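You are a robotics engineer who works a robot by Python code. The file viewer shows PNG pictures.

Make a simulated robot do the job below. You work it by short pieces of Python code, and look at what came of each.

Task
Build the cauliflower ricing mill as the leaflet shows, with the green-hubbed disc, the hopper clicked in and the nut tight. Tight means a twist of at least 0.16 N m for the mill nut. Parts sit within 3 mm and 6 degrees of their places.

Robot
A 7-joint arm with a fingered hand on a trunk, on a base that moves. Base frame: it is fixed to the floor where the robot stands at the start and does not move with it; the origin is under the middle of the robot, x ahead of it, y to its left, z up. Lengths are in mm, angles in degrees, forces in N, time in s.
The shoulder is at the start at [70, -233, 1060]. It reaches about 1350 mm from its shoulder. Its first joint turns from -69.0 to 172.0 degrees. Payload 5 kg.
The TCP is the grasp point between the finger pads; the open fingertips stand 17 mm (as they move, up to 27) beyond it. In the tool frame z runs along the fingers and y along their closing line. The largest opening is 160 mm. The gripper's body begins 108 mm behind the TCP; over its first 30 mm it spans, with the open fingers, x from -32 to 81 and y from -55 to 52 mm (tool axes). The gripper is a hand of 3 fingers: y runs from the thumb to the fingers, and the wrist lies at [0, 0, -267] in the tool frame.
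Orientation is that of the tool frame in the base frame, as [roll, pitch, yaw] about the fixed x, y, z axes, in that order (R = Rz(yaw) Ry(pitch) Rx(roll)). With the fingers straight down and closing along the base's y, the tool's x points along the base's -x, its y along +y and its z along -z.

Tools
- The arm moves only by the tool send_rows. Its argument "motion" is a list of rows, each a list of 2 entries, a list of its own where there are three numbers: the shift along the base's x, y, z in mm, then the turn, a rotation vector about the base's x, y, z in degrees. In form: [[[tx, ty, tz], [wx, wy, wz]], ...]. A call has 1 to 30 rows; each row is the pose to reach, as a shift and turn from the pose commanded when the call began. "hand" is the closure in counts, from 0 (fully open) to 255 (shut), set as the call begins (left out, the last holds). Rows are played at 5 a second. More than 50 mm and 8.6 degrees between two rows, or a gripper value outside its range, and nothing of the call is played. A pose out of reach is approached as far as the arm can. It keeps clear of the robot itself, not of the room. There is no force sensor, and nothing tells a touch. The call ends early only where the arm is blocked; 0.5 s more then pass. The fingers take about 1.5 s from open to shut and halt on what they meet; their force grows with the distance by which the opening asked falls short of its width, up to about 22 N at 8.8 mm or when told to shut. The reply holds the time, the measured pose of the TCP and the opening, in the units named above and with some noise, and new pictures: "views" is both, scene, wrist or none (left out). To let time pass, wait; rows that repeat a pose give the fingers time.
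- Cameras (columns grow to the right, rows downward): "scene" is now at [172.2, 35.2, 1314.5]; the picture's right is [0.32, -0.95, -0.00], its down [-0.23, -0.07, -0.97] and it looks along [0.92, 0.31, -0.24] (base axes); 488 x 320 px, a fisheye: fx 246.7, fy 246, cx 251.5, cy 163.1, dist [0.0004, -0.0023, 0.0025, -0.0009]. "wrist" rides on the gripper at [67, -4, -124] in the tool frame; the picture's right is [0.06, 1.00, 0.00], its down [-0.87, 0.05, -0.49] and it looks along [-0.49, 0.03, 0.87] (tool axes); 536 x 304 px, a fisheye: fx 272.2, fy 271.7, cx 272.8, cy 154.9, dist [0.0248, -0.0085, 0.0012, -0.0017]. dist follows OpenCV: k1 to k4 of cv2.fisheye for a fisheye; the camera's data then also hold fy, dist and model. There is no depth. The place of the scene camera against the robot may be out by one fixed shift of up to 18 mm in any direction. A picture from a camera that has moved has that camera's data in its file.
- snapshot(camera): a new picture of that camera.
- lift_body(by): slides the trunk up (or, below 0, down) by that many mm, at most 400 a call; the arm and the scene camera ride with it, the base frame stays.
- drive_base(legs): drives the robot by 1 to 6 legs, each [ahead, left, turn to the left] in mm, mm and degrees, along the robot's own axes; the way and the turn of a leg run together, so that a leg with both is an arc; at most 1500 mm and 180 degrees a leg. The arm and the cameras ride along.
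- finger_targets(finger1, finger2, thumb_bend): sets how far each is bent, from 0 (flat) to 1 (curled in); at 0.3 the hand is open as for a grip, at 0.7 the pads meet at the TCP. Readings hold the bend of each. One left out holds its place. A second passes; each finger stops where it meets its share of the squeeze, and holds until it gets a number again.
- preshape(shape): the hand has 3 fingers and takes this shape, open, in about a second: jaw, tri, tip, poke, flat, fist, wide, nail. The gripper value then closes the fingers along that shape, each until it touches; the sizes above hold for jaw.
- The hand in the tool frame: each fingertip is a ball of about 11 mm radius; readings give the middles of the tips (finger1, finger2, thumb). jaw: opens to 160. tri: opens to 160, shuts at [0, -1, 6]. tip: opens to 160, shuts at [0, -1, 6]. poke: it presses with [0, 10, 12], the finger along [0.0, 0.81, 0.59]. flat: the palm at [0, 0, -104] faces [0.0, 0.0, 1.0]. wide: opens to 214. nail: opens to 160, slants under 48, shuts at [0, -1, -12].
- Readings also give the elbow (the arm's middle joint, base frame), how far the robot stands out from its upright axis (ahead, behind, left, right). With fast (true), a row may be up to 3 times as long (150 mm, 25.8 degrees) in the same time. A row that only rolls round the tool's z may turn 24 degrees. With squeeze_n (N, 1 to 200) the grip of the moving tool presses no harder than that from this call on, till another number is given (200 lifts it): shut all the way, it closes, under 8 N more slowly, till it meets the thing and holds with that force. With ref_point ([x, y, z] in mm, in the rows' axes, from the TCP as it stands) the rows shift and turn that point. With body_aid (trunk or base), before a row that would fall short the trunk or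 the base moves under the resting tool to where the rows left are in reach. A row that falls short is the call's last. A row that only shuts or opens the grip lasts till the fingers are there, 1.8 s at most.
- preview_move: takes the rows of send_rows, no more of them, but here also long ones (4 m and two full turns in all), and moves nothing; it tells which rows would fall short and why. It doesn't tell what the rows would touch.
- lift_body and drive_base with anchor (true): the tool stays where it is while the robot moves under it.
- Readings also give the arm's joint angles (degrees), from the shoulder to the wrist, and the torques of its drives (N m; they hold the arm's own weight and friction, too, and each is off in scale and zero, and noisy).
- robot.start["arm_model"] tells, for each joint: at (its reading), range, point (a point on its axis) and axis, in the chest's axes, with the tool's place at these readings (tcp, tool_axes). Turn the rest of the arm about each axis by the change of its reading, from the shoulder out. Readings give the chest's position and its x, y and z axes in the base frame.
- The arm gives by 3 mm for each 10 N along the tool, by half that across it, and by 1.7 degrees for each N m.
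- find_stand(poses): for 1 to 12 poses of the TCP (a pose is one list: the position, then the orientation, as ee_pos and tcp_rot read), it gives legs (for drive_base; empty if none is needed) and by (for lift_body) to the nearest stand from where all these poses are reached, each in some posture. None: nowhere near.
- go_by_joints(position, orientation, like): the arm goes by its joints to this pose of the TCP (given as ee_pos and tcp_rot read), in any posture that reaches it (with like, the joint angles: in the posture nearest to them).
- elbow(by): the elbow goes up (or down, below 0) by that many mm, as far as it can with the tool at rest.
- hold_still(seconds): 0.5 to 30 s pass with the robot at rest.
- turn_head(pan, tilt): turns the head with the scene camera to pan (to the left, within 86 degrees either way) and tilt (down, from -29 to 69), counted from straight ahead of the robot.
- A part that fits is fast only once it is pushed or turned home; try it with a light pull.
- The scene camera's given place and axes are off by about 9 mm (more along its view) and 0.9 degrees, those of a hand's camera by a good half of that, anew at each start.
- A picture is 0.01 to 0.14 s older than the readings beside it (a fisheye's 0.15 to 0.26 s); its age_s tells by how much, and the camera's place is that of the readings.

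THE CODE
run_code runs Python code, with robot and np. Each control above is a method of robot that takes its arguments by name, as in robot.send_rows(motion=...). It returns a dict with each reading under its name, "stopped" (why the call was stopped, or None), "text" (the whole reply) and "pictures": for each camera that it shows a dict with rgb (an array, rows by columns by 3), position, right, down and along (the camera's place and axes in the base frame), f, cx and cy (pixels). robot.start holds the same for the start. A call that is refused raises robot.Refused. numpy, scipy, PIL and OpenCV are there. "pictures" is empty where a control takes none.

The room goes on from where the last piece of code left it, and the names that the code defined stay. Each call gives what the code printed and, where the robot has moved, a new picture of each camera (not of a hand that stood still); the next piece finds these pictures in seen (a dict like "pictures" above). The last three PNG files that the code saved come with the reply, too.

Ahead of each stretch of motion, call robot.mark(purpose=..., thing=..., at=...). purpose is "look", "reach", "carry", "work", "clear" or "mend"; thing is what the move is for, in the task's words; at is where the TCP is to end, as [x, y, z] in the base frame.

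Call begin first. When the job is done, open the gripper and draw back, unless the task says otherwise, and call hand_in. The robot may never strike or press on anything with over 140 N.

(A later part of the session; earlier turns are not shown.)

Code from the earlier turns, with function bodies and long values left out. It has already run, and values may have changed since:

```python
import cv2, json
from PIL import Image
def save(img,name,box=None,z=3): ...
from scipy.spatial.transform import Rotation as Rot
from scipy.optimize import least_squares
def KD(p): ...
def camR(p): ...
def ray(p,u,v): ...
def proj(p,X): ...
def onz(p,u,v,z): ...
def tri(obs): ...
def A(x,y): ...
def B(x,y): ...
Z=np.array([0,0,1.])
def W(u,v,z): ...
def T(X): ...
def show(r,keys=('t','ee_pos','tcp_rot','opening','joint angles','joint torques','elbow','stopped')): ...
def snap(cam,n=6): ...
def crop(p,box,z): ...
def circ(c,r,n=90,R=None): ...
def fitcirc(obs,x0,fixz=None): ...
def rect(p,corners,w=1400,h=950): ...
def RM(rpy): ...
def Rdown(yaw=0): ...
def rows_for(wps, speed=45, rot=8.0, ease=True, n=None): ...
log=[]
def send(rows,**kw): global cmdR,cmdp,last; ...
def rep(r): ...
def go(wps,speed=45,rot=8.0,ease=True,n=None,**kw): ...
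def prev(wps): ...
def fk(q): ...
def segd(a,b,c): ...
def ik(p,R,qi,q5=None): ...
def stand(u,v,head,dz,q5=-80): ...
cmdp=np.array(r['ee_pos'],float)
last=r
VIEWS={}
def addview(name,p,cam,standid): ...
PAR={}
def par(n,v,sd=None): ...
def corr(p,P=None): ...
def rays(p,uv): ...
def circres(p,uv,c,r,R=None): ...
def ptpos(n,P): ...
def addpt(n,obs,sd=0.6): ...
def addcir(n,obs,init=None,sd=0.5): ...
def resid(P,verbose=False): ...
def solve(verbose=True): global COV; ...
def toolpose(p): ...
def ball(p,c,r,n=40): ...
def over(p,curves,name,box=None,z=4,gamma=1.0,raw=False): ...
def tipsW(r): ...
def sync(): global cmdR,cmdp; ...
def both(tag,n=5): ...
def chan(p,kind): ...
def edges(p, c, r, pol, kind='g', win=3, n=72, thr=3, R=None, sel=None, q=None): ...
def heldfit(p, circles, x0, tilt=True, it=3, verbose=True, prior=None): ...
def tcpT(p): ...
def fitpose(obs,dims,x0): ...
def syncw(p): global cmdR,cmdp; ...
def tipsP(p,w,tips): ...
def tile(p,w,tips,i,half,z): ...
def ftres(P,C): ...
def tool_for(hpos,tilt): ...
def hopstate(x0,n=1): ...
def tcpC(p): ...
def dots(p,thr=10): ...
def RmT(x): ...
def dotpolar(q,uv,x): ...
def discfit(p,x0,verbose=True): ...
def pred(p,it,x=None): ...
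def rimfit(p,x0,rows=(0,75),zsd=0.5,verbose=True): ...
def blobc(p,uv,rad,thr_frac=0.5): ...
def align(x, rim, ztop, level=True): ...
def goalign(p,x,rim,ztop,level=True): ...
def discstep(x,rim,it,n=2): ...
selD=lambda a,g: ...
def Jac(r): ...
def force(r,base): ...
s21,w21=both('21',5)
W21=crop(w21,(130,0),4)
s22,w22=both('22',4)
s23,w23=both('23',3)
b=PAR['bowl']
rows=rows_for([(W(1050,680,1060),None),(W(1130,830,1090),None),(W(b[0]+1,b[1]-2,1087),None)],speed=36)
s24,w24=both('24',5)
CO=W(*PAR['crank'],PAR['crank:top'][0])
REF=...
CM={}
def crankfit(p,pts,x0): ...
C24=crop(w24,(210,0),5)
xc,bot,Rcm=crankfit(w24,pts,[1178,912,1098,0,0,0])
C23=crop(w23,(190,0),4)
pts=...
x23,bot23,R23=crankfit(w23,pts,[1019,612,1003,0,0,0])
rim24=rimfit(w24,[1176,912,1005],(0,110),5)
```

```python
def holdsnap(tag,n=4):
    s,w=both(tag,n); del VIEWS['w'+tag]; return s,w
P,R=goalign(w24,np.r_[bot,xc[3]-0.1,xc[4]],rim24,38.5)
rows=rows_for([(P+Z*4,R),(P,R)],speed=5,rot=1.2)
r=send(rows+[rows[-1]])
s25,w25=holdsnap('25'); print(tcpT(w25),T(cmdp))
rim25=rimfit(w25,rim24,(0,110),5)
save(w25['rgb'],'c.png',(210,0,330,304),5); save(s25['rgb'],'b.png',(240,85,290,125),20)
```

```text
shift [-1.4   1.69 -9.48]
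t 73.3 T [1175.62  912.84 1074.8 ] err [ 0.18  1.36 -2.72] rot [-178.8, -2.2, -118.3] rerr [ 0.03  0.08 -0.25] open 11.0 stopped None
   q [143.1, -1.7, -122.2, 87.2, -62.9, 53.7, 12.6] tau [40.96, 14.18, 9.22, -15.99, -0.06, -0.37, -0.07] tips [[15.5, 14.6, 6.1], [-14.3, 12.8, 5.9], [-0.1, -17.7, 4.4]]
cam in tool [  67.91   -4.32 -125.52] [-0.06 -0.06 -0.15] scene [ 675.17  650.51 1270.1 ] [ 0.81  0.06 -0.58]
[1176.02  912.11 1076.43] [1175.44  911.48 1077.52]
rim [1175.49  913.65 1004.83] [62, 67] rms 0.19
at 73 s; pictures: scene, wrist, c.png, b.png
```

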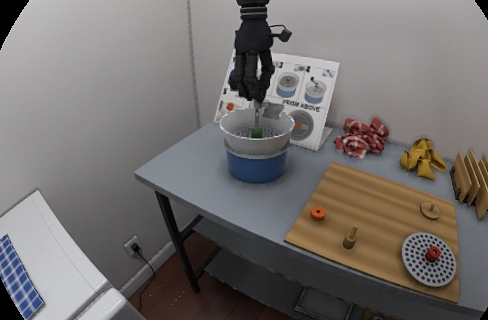

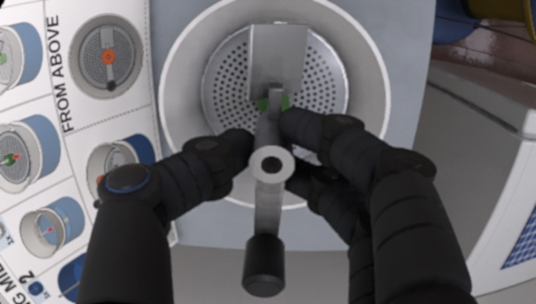

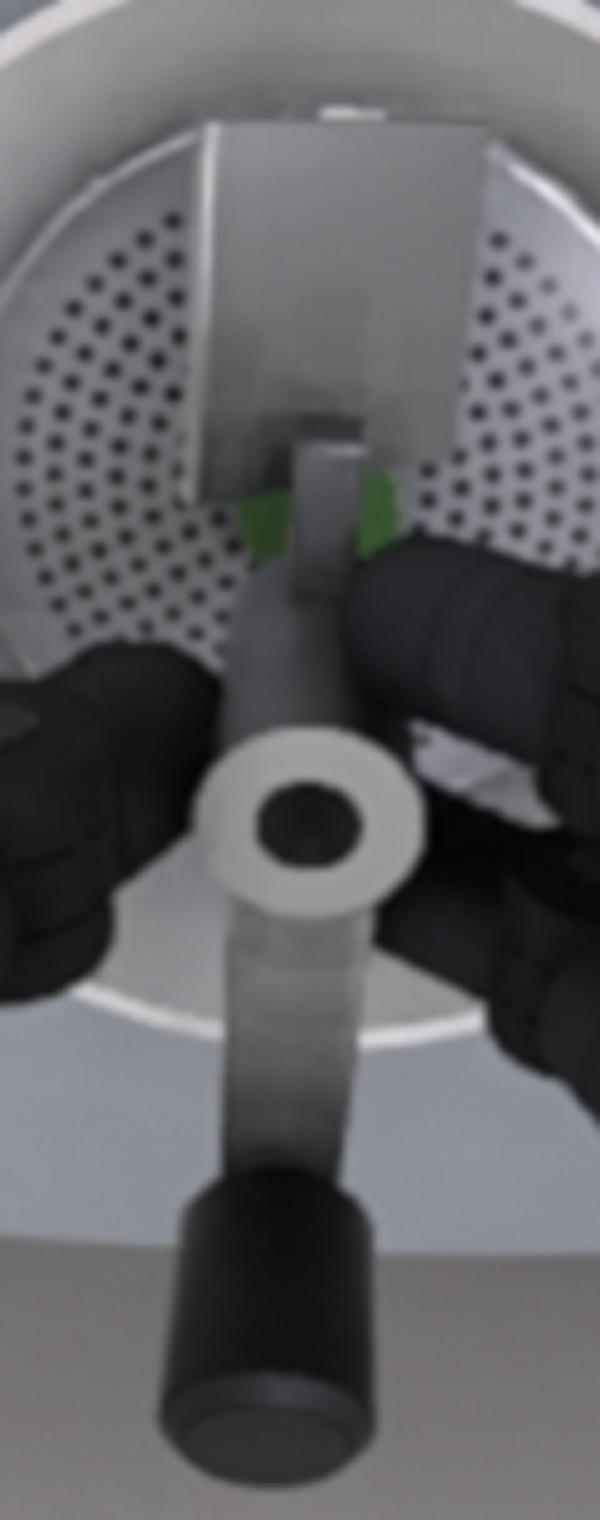

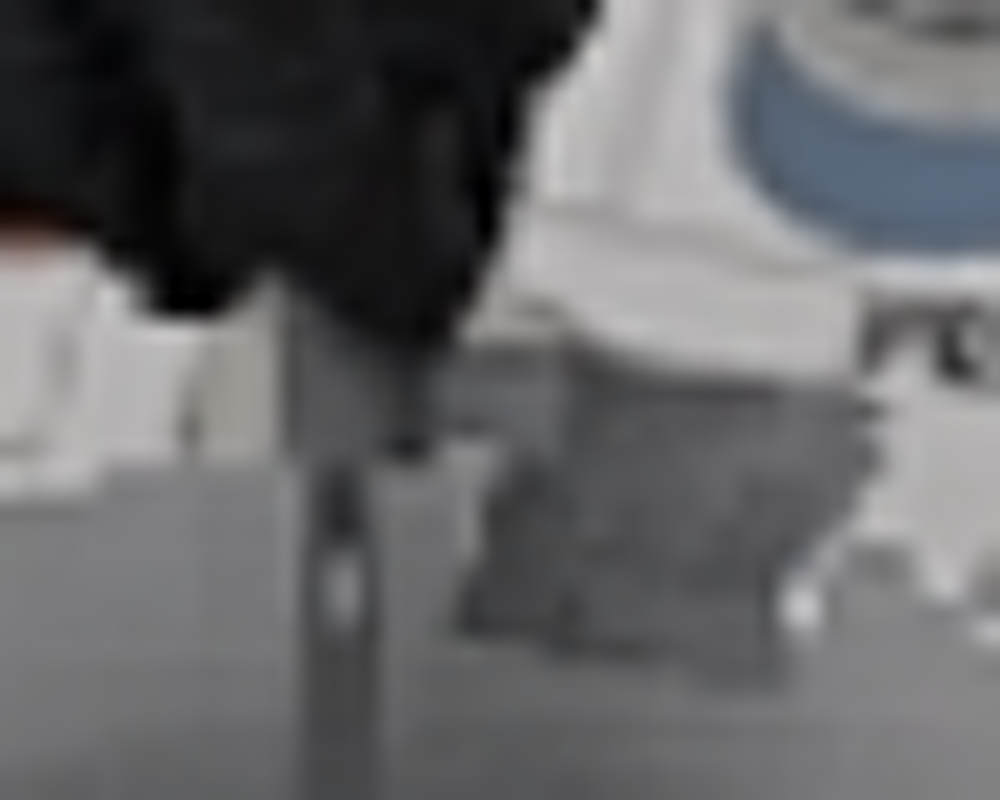

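```python
def cpts(p,dx=0,dy=0):
    C=crop(p,(210,0),5)
    return {'crank:top':(C(309,825),.25),'knob':(C(267,1439),.5),'bladeA':(C(208,123),.6),'bladeB':(C(490,127),.6),'bladeC':(C(190,501),.6),'bladeD':(C(453,462),.7),'strut':(C(331,448),.5)}
xc,bot,Rcm=crankfit(w25,cpts(w25),xc-[0,0,10,2,1,0]); print('bottom - rim',bot-rim25)
base=np.mean([l['joint torques'] for l in log[-2:]],0)
P,R=goalign(w25,np.r_[bot,xc[3],xc[4]],rim25,23,level=False)
rows=rows_for([(P+Z*14,R),(P,R)],speed=4)
r=send(rows); print(force(last,base))
s26,w26=holdsnap('26',2); rim26=rimfit(w26,rim25,(0,110),5); xc,bot,Rcm=crankfit(w26,cpts(w26),xc); print('bottom - rim',bot-rim26,tcpT(w26)-T(cmdp))
save(w26['rgb'],'c.png',(210,0,330,304),5)
```

```text
crank [1175.15  913.4  1089.26   -0.22   -0.29   -1.64] sd [0.11 0.22 0.36 0.28 0.42 0.28] res [ 0.7 -0.  -0.9 -0.5 -0.4  0.  -0.2 -0.8 -0.9  1.7  0.8  1.2  0.  -1.1]
bottom [1175.37  913.21 1043.76]
bottom - rim [-0.12 -0.44 38.93]
shift [  0.32   0.54 -15.93]
t 74.9 T [1175.35  913.16 1058.9 ] err [-0.41  1.14 -2.69] rot [-178.7, -2.1, -118.3] rerr [ 0.12 -0.02 -0.24] open 12.2 stopped None
   q [141.9, -1.5, -121.7, 88.0, -62.5, 52.1, 13.6] tau [40.57, 13.11, 8.95, -16.01, -0.11, -0.2, -0.1] tips [[14.8, 13.9, 4.8], [-13.9, 11.9, 5.0], [-0.1, -17.7, 4.4]]
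[ 0.37  0.5  -0.18 -0.04]
cam in tool [  64.72   -4.08 -125.05] [ 0.05  0.03 -0.1 ] scene [ 674.85  650.47 1270.1 ] [ 0.81  0.06 -0.58]
rim [1175.26  915.17 1005.42] [54, 59] rms 0.22
crank [1174.56  916.64 1072.65   -0.24   -0.3    -1.64] sd [0.11 0.22 0.36 0.28 0.42 0.28] res [ 0.7 -0.  -0.9 -0.5 -0.4  0.  -0.2 -0.8 -0.9  1.7  0.8  1.2  0.  -1.1]
bottom [1174.8   916.45 1027.15]
bottom - rim [-0.46  1.28 21.73] [-0.32  3.34 -1.77]
at 75 s; pictures: scene, wrist, c.png
```

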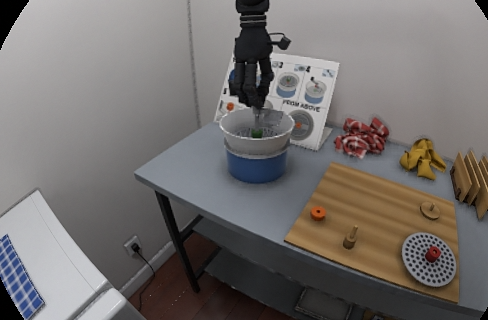

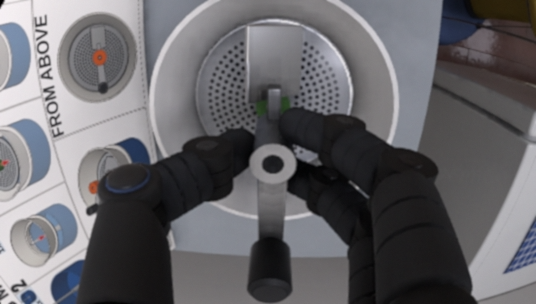

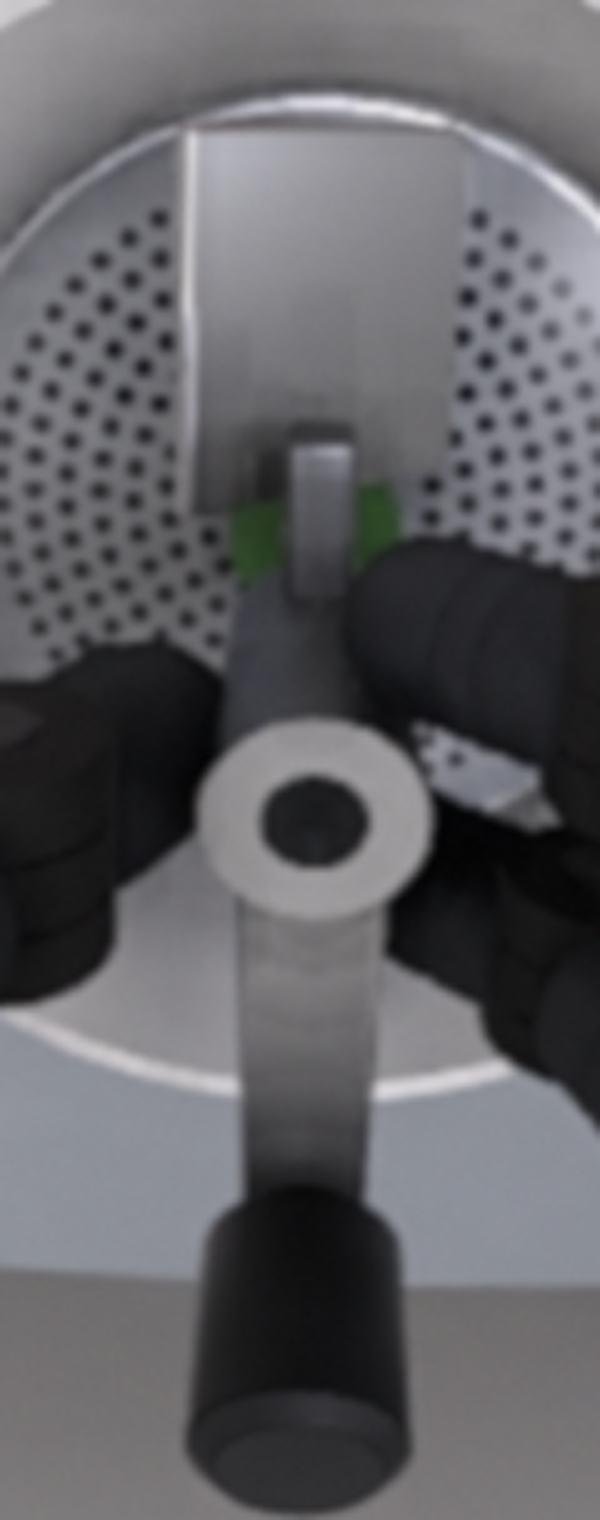

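```python
C=crop(w26,(210,0),5)
pts26={'crank:top':(C(314,822),.25),'knob':(C(299,1463),.5),'bladeA':(C(187,127),.6),'bladeB':(C(467,130),.6),'bladeC':(C(187,513),.6),'bladeD':(C(447,474),.7),'strut':(C(322,442),.5)}
xc,bot,Rcm=crankfit(w26,pts26,xc); print('bottom - rim',bot-rim26,'top - rim',xc[:3]-rim26)
a,Rt=toolpose(w26); print('in tool',Rt.T@(W(*xc[:3])-a),Rt.T@(W(*bot)-a))
over(w26,[circ(W(*rim26),96),circ(W(*xc[:3]),11.5,24,Rcm),circ(W(*bot),11.5,24,Rcm)]+[(W(*xc[:3])+Rcm@v)[None] for v in CM.values()],'a.png',(130,0,410,304),4); save(s26['rgb'],'b.png',(230,75,300,145),14)
```

```text
crank [1173.98  914.99 1074.81    2.54   -0.58    0.87] sd [0.11 0.22 0.35 0.27 0.41 0.28] res [ 1.2 -0.7 -1.4  0.1 -0.9  0.6 -0.  -1.  -1.8  0.8  1.1 -0.6  0.2  1.4]
bottom [1174.43  917.01 1029.36]
bottom - rim [-0.83  1.84 23.94] top - rim [-1.28 -0.18 69.39]
in tool [  0.98   1.1  -15.01] [-2.76  1.78 30.34]
at 75 s; pictures: a.png, b.png
```

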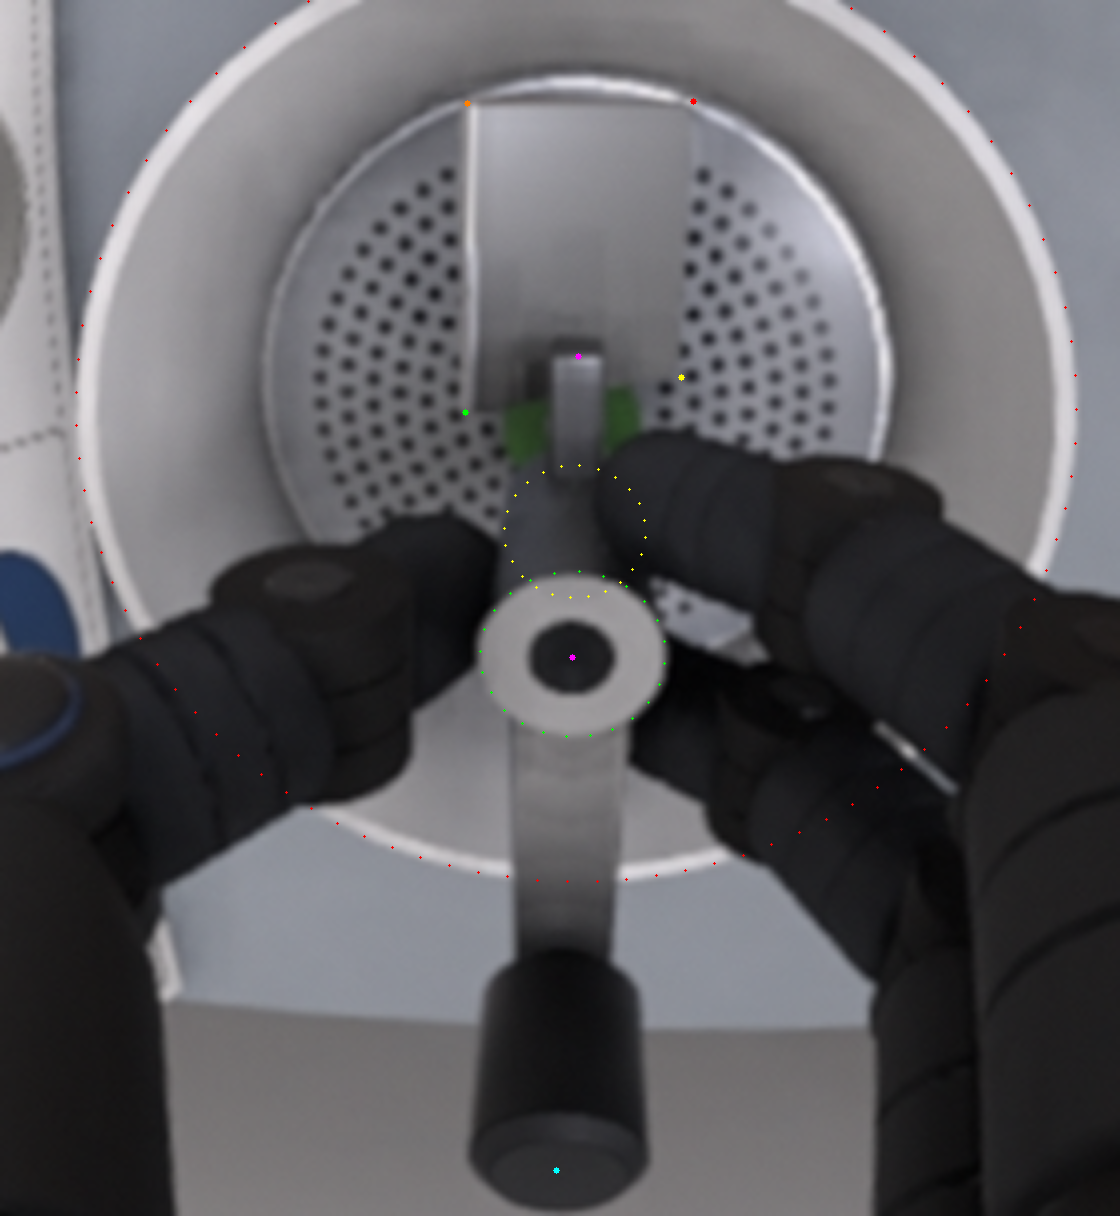

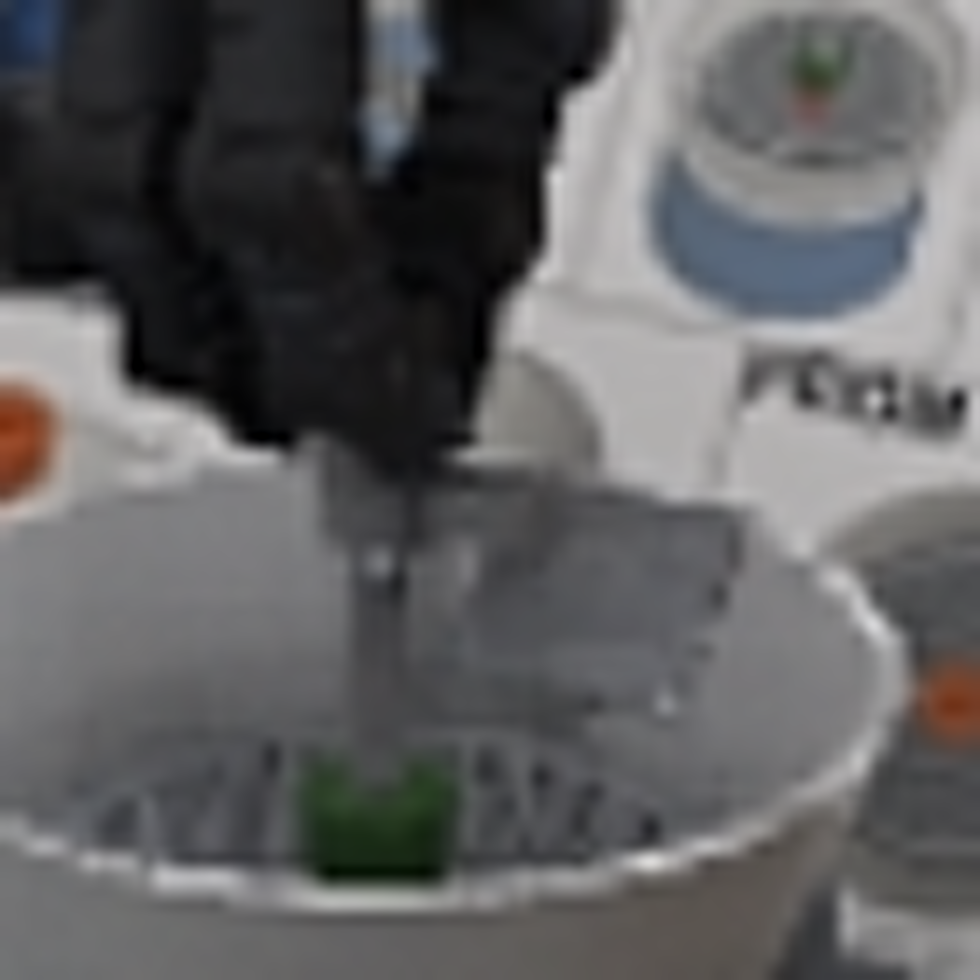

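```python
base=np.array(last['joint torques'])
r=send([[list(W(0.8,-0.2,-z)),[0,0,0]] for z in (2,5,9,14,20,26)]); f=force(last,base); print(f)
s27,w27=holdsnap('27',2); rim27=rimfit(w27,rim26,(0,110),5); print(tcpT(w27)-T(cmdp))
save(w27['rgb'],'c.png',(210,0,330,304),5)
```

```text
t 76.5 T [1176.46  916.81 1032.4 ] err [-0.1   5.   -3.19] rot [-178.8, -2.1, -118.2] rerr [ 0.13  0.08 -0.15] open 12.1 stopped None
   q [140.0, -1.1, -121.2, 89.4, -61.8, 49.5, 15.2] tau [42.26, 13.84, 9.47, -14.85, -0.48, -0.42, -0.04] tips [[14.8, 13.9, 4.8], [-13.9, 11.9, 5.0], [-0.1, -17.7, 4.4]]
[-0.65  1.07  0.53  0.05]
cam in tool [  69.53   -5.19 -125.36] [-0.01 -0.05 -0.08] scene [ 675.3   650.69 1270.1 ] [ 0.81  0.06 -0.58]
rim [1176.41  913.67 1005.16] [48, 52] rms 0.26
[ 1.11  2.5  -1.7 ]
at 77 s; pictures: scene, wrist, c.png
```

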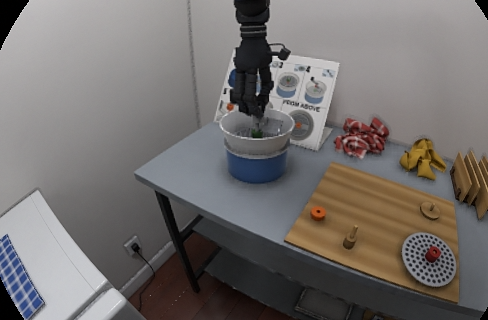

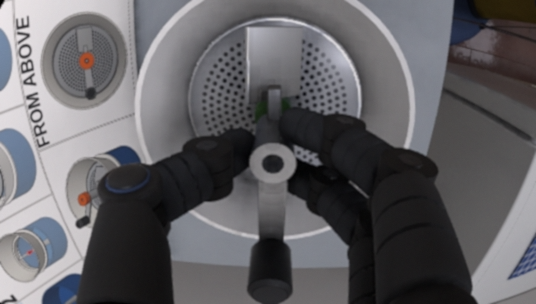

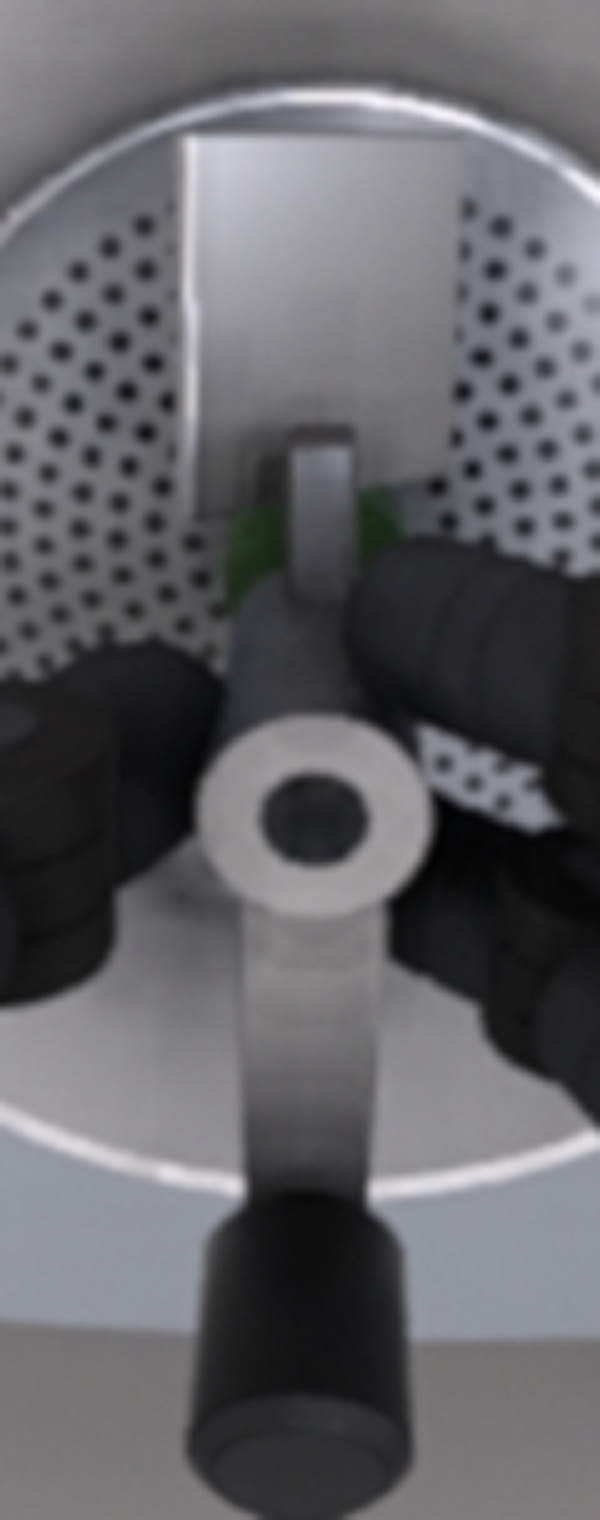

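```python
base=np.array(last['joint torques'])+[1.2,-0.5,0.5,0.3,0.3,0.1,0]
r=send([[list(W(0,0,-z)),[0,0,0]] for z in (6,13,19,23.5,26.5,28.5)]); f=force(last,base); print(f)
s28,w28=holdsnap('28',3); rim28=rimfit(w28,rim27,(0,110),5); print(tcpT(w28)-T(cmdp),tcpT(w28))
save(w28['rgb'],'c.png',(210,0,330,304),5); save(s28['rgb'],'b.png',(220,75,300,155),12)
```

```text
t 78.0 T [1175.41  915.08 1005.3 ] err [-1.14  3.26 -1.79] rot [-178.7, -2.1, -118.3] rerr [ 0.12 -0.02 -0.24] open 12.2 stopped None
   q [138.0, -0.6, -120.7, 91.0, -61.2, 46.7, 16.7] tau [40.75, 11.69, 9.83, -12.97, -0.3, 0.13, -0.16] tips [[14.8, 13.9, 4.8], [-13.9, 11.9, 5.0], [-0.1, -17.7, 4.4]]
[ 1.44  0.96  2.85 -0.12]
cam in tool [  67.47   -5.9  -124.61] [-0.12 -0.03 -0.  ] scene [ 675.12  650.6  1270.2 ] [ 0.81  0.06 -0.58]
rim [1176.55  914.24 1004.54] [41, 44] rms 0.32
[ 0.78  3.01 -0.98] [1177.34  914.83 1006.1 ]
at 78 s; pictures: scene, wrist, c.png, b.png
```

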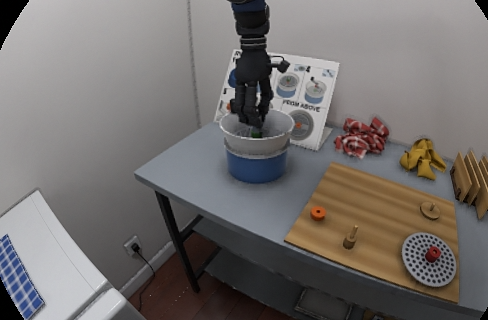

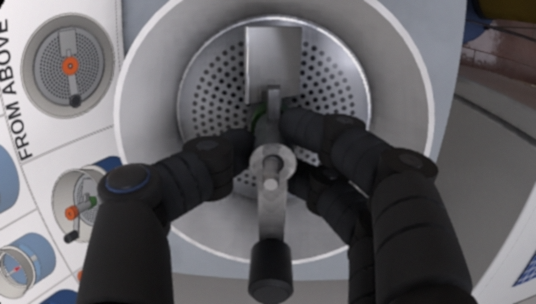

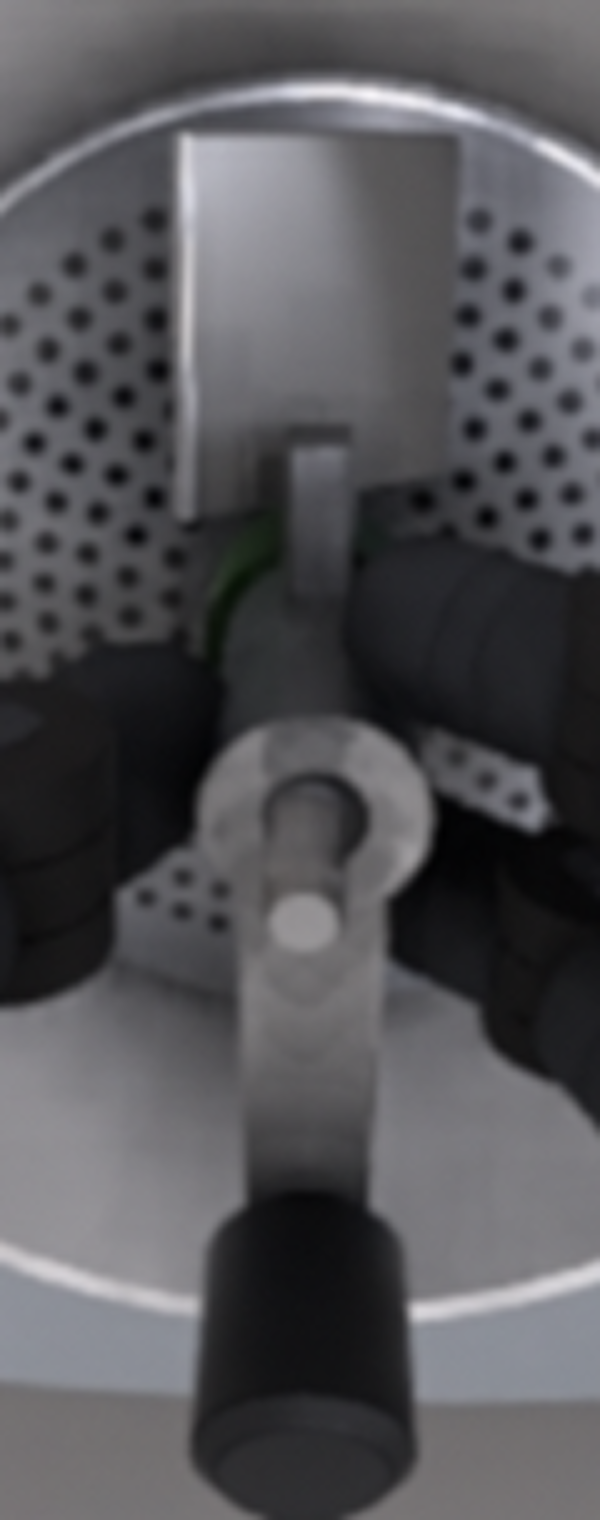

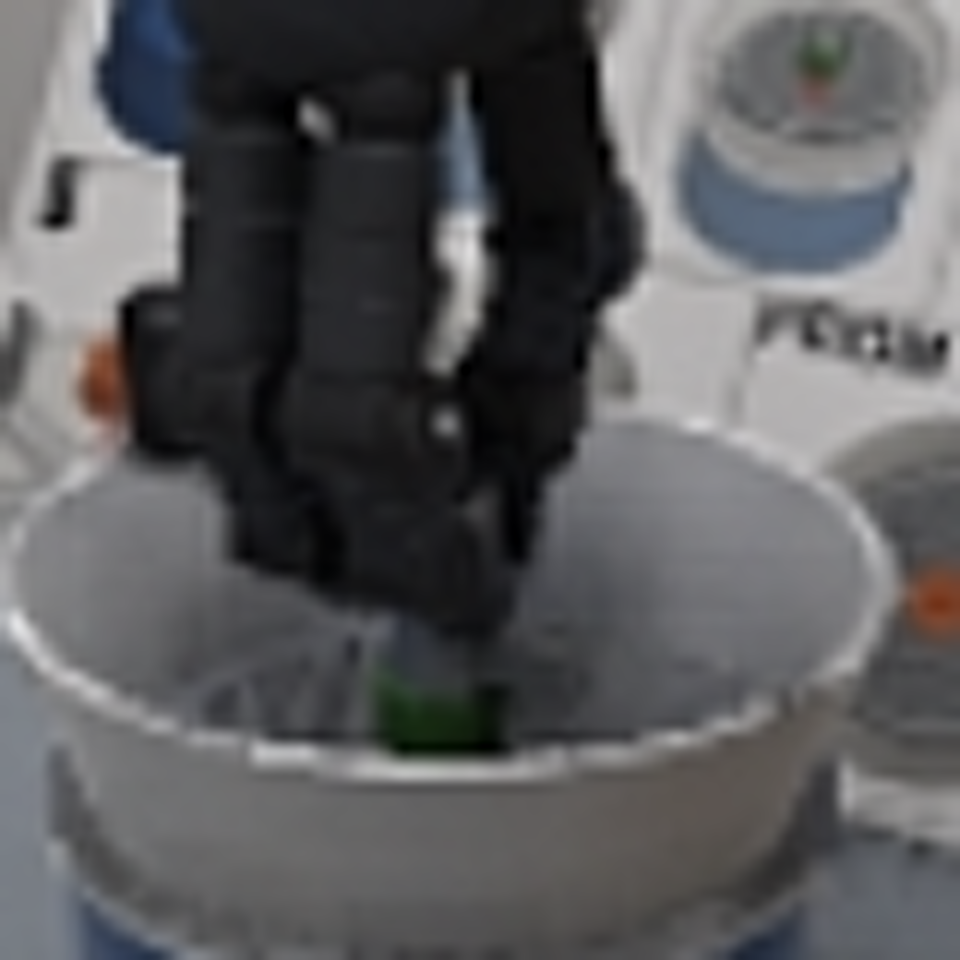

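```python
r=send([[list(W(0.3,0.2,-2)),[0,0,0]]]); print(force(last,base))
robot.mark(purpose='clear',thing='crank',at=list(map(float,W(1176,912,1066))))
r=send([[[0,0,z],[0,0,0]] for z in (2,3,4,12,30,50,62)],hand=180)
s29,w29=holdsnap('29',4); rim29=rimfit(w29,rim27,(0,110),5); print(tcpT(w29)-T(cmdp),tcpT(w29))
save(w29['rgb'],'c.png',(150,0,400,250),5); save(s29['rgb'],'b.png',(205,75,305,175),10)
rows=rows_for([(W(1130,820,1066),Rdown(120)),(W(1063,695,965),Rdown(178))],speed=30,rot=8)
print(len(rows),robot.preview_move(motion=rows)['text'])
```

```text
t 78.3 T [1175.46  914.99 1004.9 ] err [-1.4   2.97 -0.19] rot [-178.8, -2.1, -118.3] rerr [ 0.13  0.08 -0.25] open 12.3 stopped None
   q [137.9, -0.6, -120.7, 91.0, -61.1, 46.7, 16.7] tau [37.07, 10.0, 8.8, -11.42, -0.27, -0.02, -0.06] tips [[14.8, 13.9, 4.8], [-13.9, 11.9, 5.0], [-0.1, -17.7, 4.4]]
[ 0.94  0.49  8.28 -0.01]
t 80.3 T [1175.91  914.99 1064.4 ] err [-0.95  2.97 -2.69] rot [-178.8, -2.1, -118.3] rerr [ 0.13  0.08 -0.25] open 62.5 stopped None
   q [142.1, -1.6, -121.6, 87.5, -63.1, 52.6, 13.0] tau [40.04, 12.55, 8.71, -15.11, -0.17, -0.25, -0.1] tips [[15.8, 41.3, 7.2], [-14.6, 42.8, 6.1], [0.3, -43.1, 5.1]]
cam in tool [  68.59   -3.67 -125.42] [-0.02 -0.03 -0.08] scene [ 674.99  650.42 1269.5 ] [ 0.81  0.06 -0.58]
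rim [1175.07  912.77 1005.79] [56, 60] rms 0.20
[-1.29  1.49 -1.19] [1175.57  913.51 1065.89]
14 every row is in reach
fingertips at the last pose, as now bent (base frame): [[1253.0, 117.0, 956.0], [1226.0, 130.0, 957.0], [1280.0, 199.0, 958.0]]
at 80 s; pictures: scene, wrist, c.png, b.png
```

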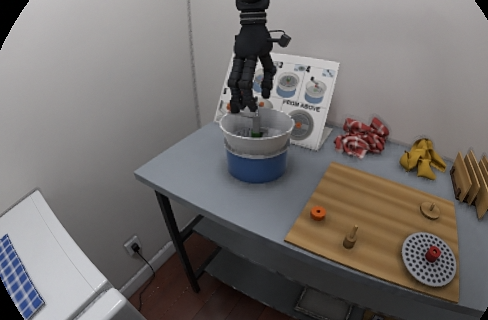

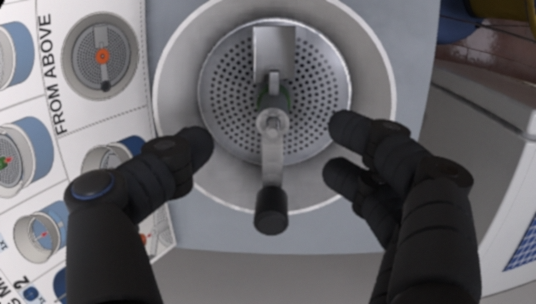

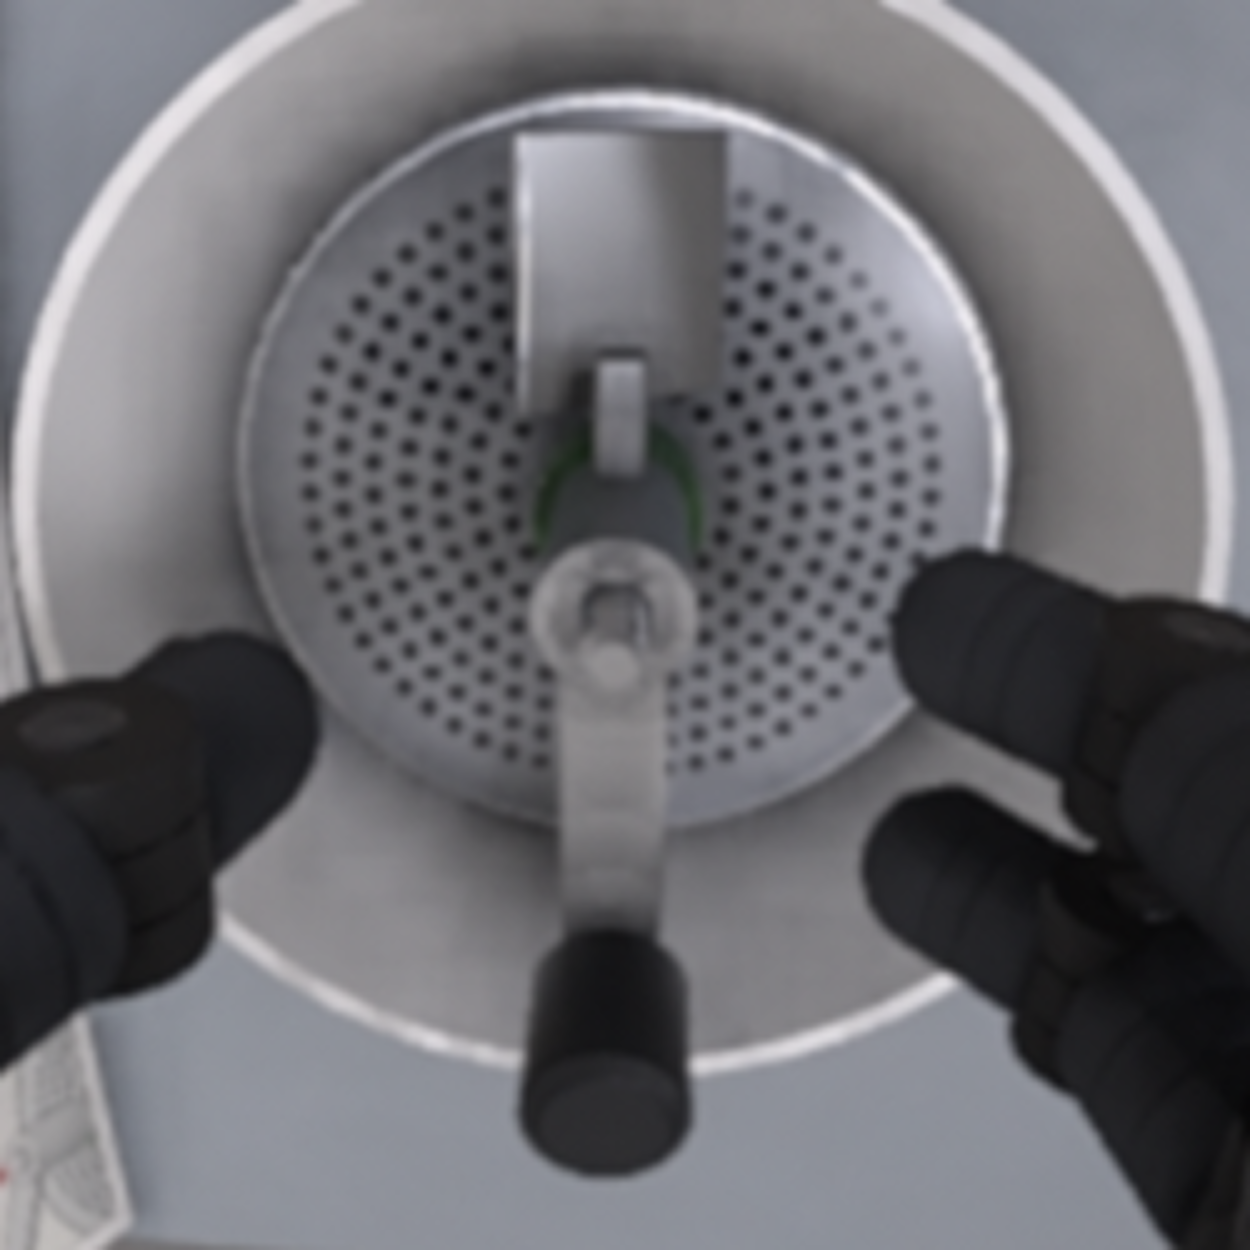

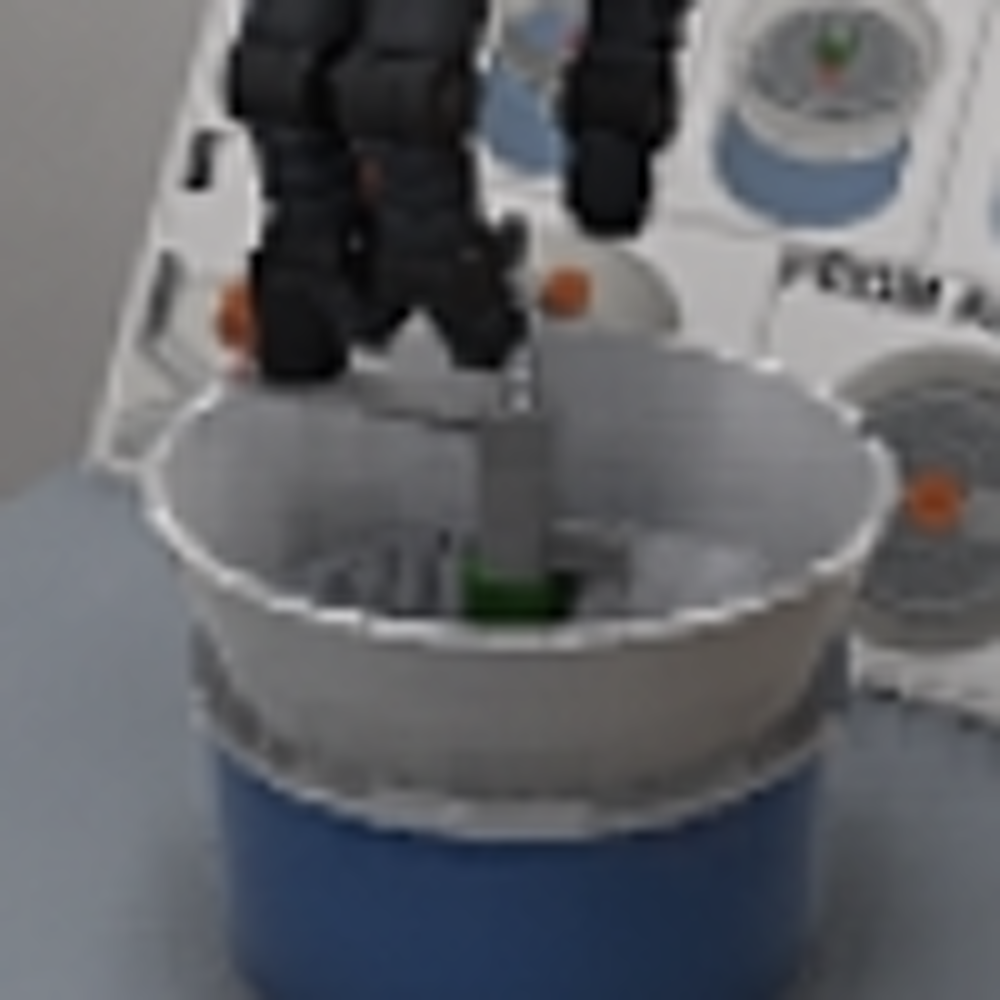

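```python
robot.mark(purpose='reach',thing='mill nut',at=list(map(float,W(1063,695,888))))
rows=rows_for([(W(1135,825,1069),Rdown(113)),(W(1064,694,955),Rdown(178))],speed=30,rot=8)
r=send(rows+[rows[-1]],hand=175)
s30,w30=both('30',5); print(tcpT(w30),T(cmdp))
n_=PAR['nut']
over(w30,[circ(W(*n_,PAR['nut:top'][0]),17,24),circ(W(*n_,870),17,24),ptpos('nut:top',PAR)[None],ptpos('boardFL',PAR)[None]],'a.png',None,3)
save(w30['rgb'],'b.png',(225,70,315,160),12); save(s29['rgb'],'c.png',(300,195,336,231),25)
```

```text
t 83.5 T [1062.44  692.75  954.8 ] err [-1.56 -1.24 -0.2 ] rot [-180.0, 0.3, -28.0] rerr [0.01 0.3  0.  ] open 66.7 stopped None
   q [146.0, 20.9, -122.9, 126.7, -51.2, 36.0, -60.0] tau [32.68, -3.08, 10.74, -12.7, -0.09, -0.23, -0.04] tips [[15.6, 44.3, 6.7], [-15.0, 44.6, 6.8], [0.4, -44.8, 4.5]]
cam in tool [  68.43   -3.65 -122.36] [ 0.02 -0.16 -0.2 ] scene [ 674.83  648.01 1270.  ] [ 0.82  0.06 -0.58]
[1063.88  692.77  953.13] [1064.  694.  955.]
at 84 s; pictures: scene, wrist, a.png, b.png, c.png
```

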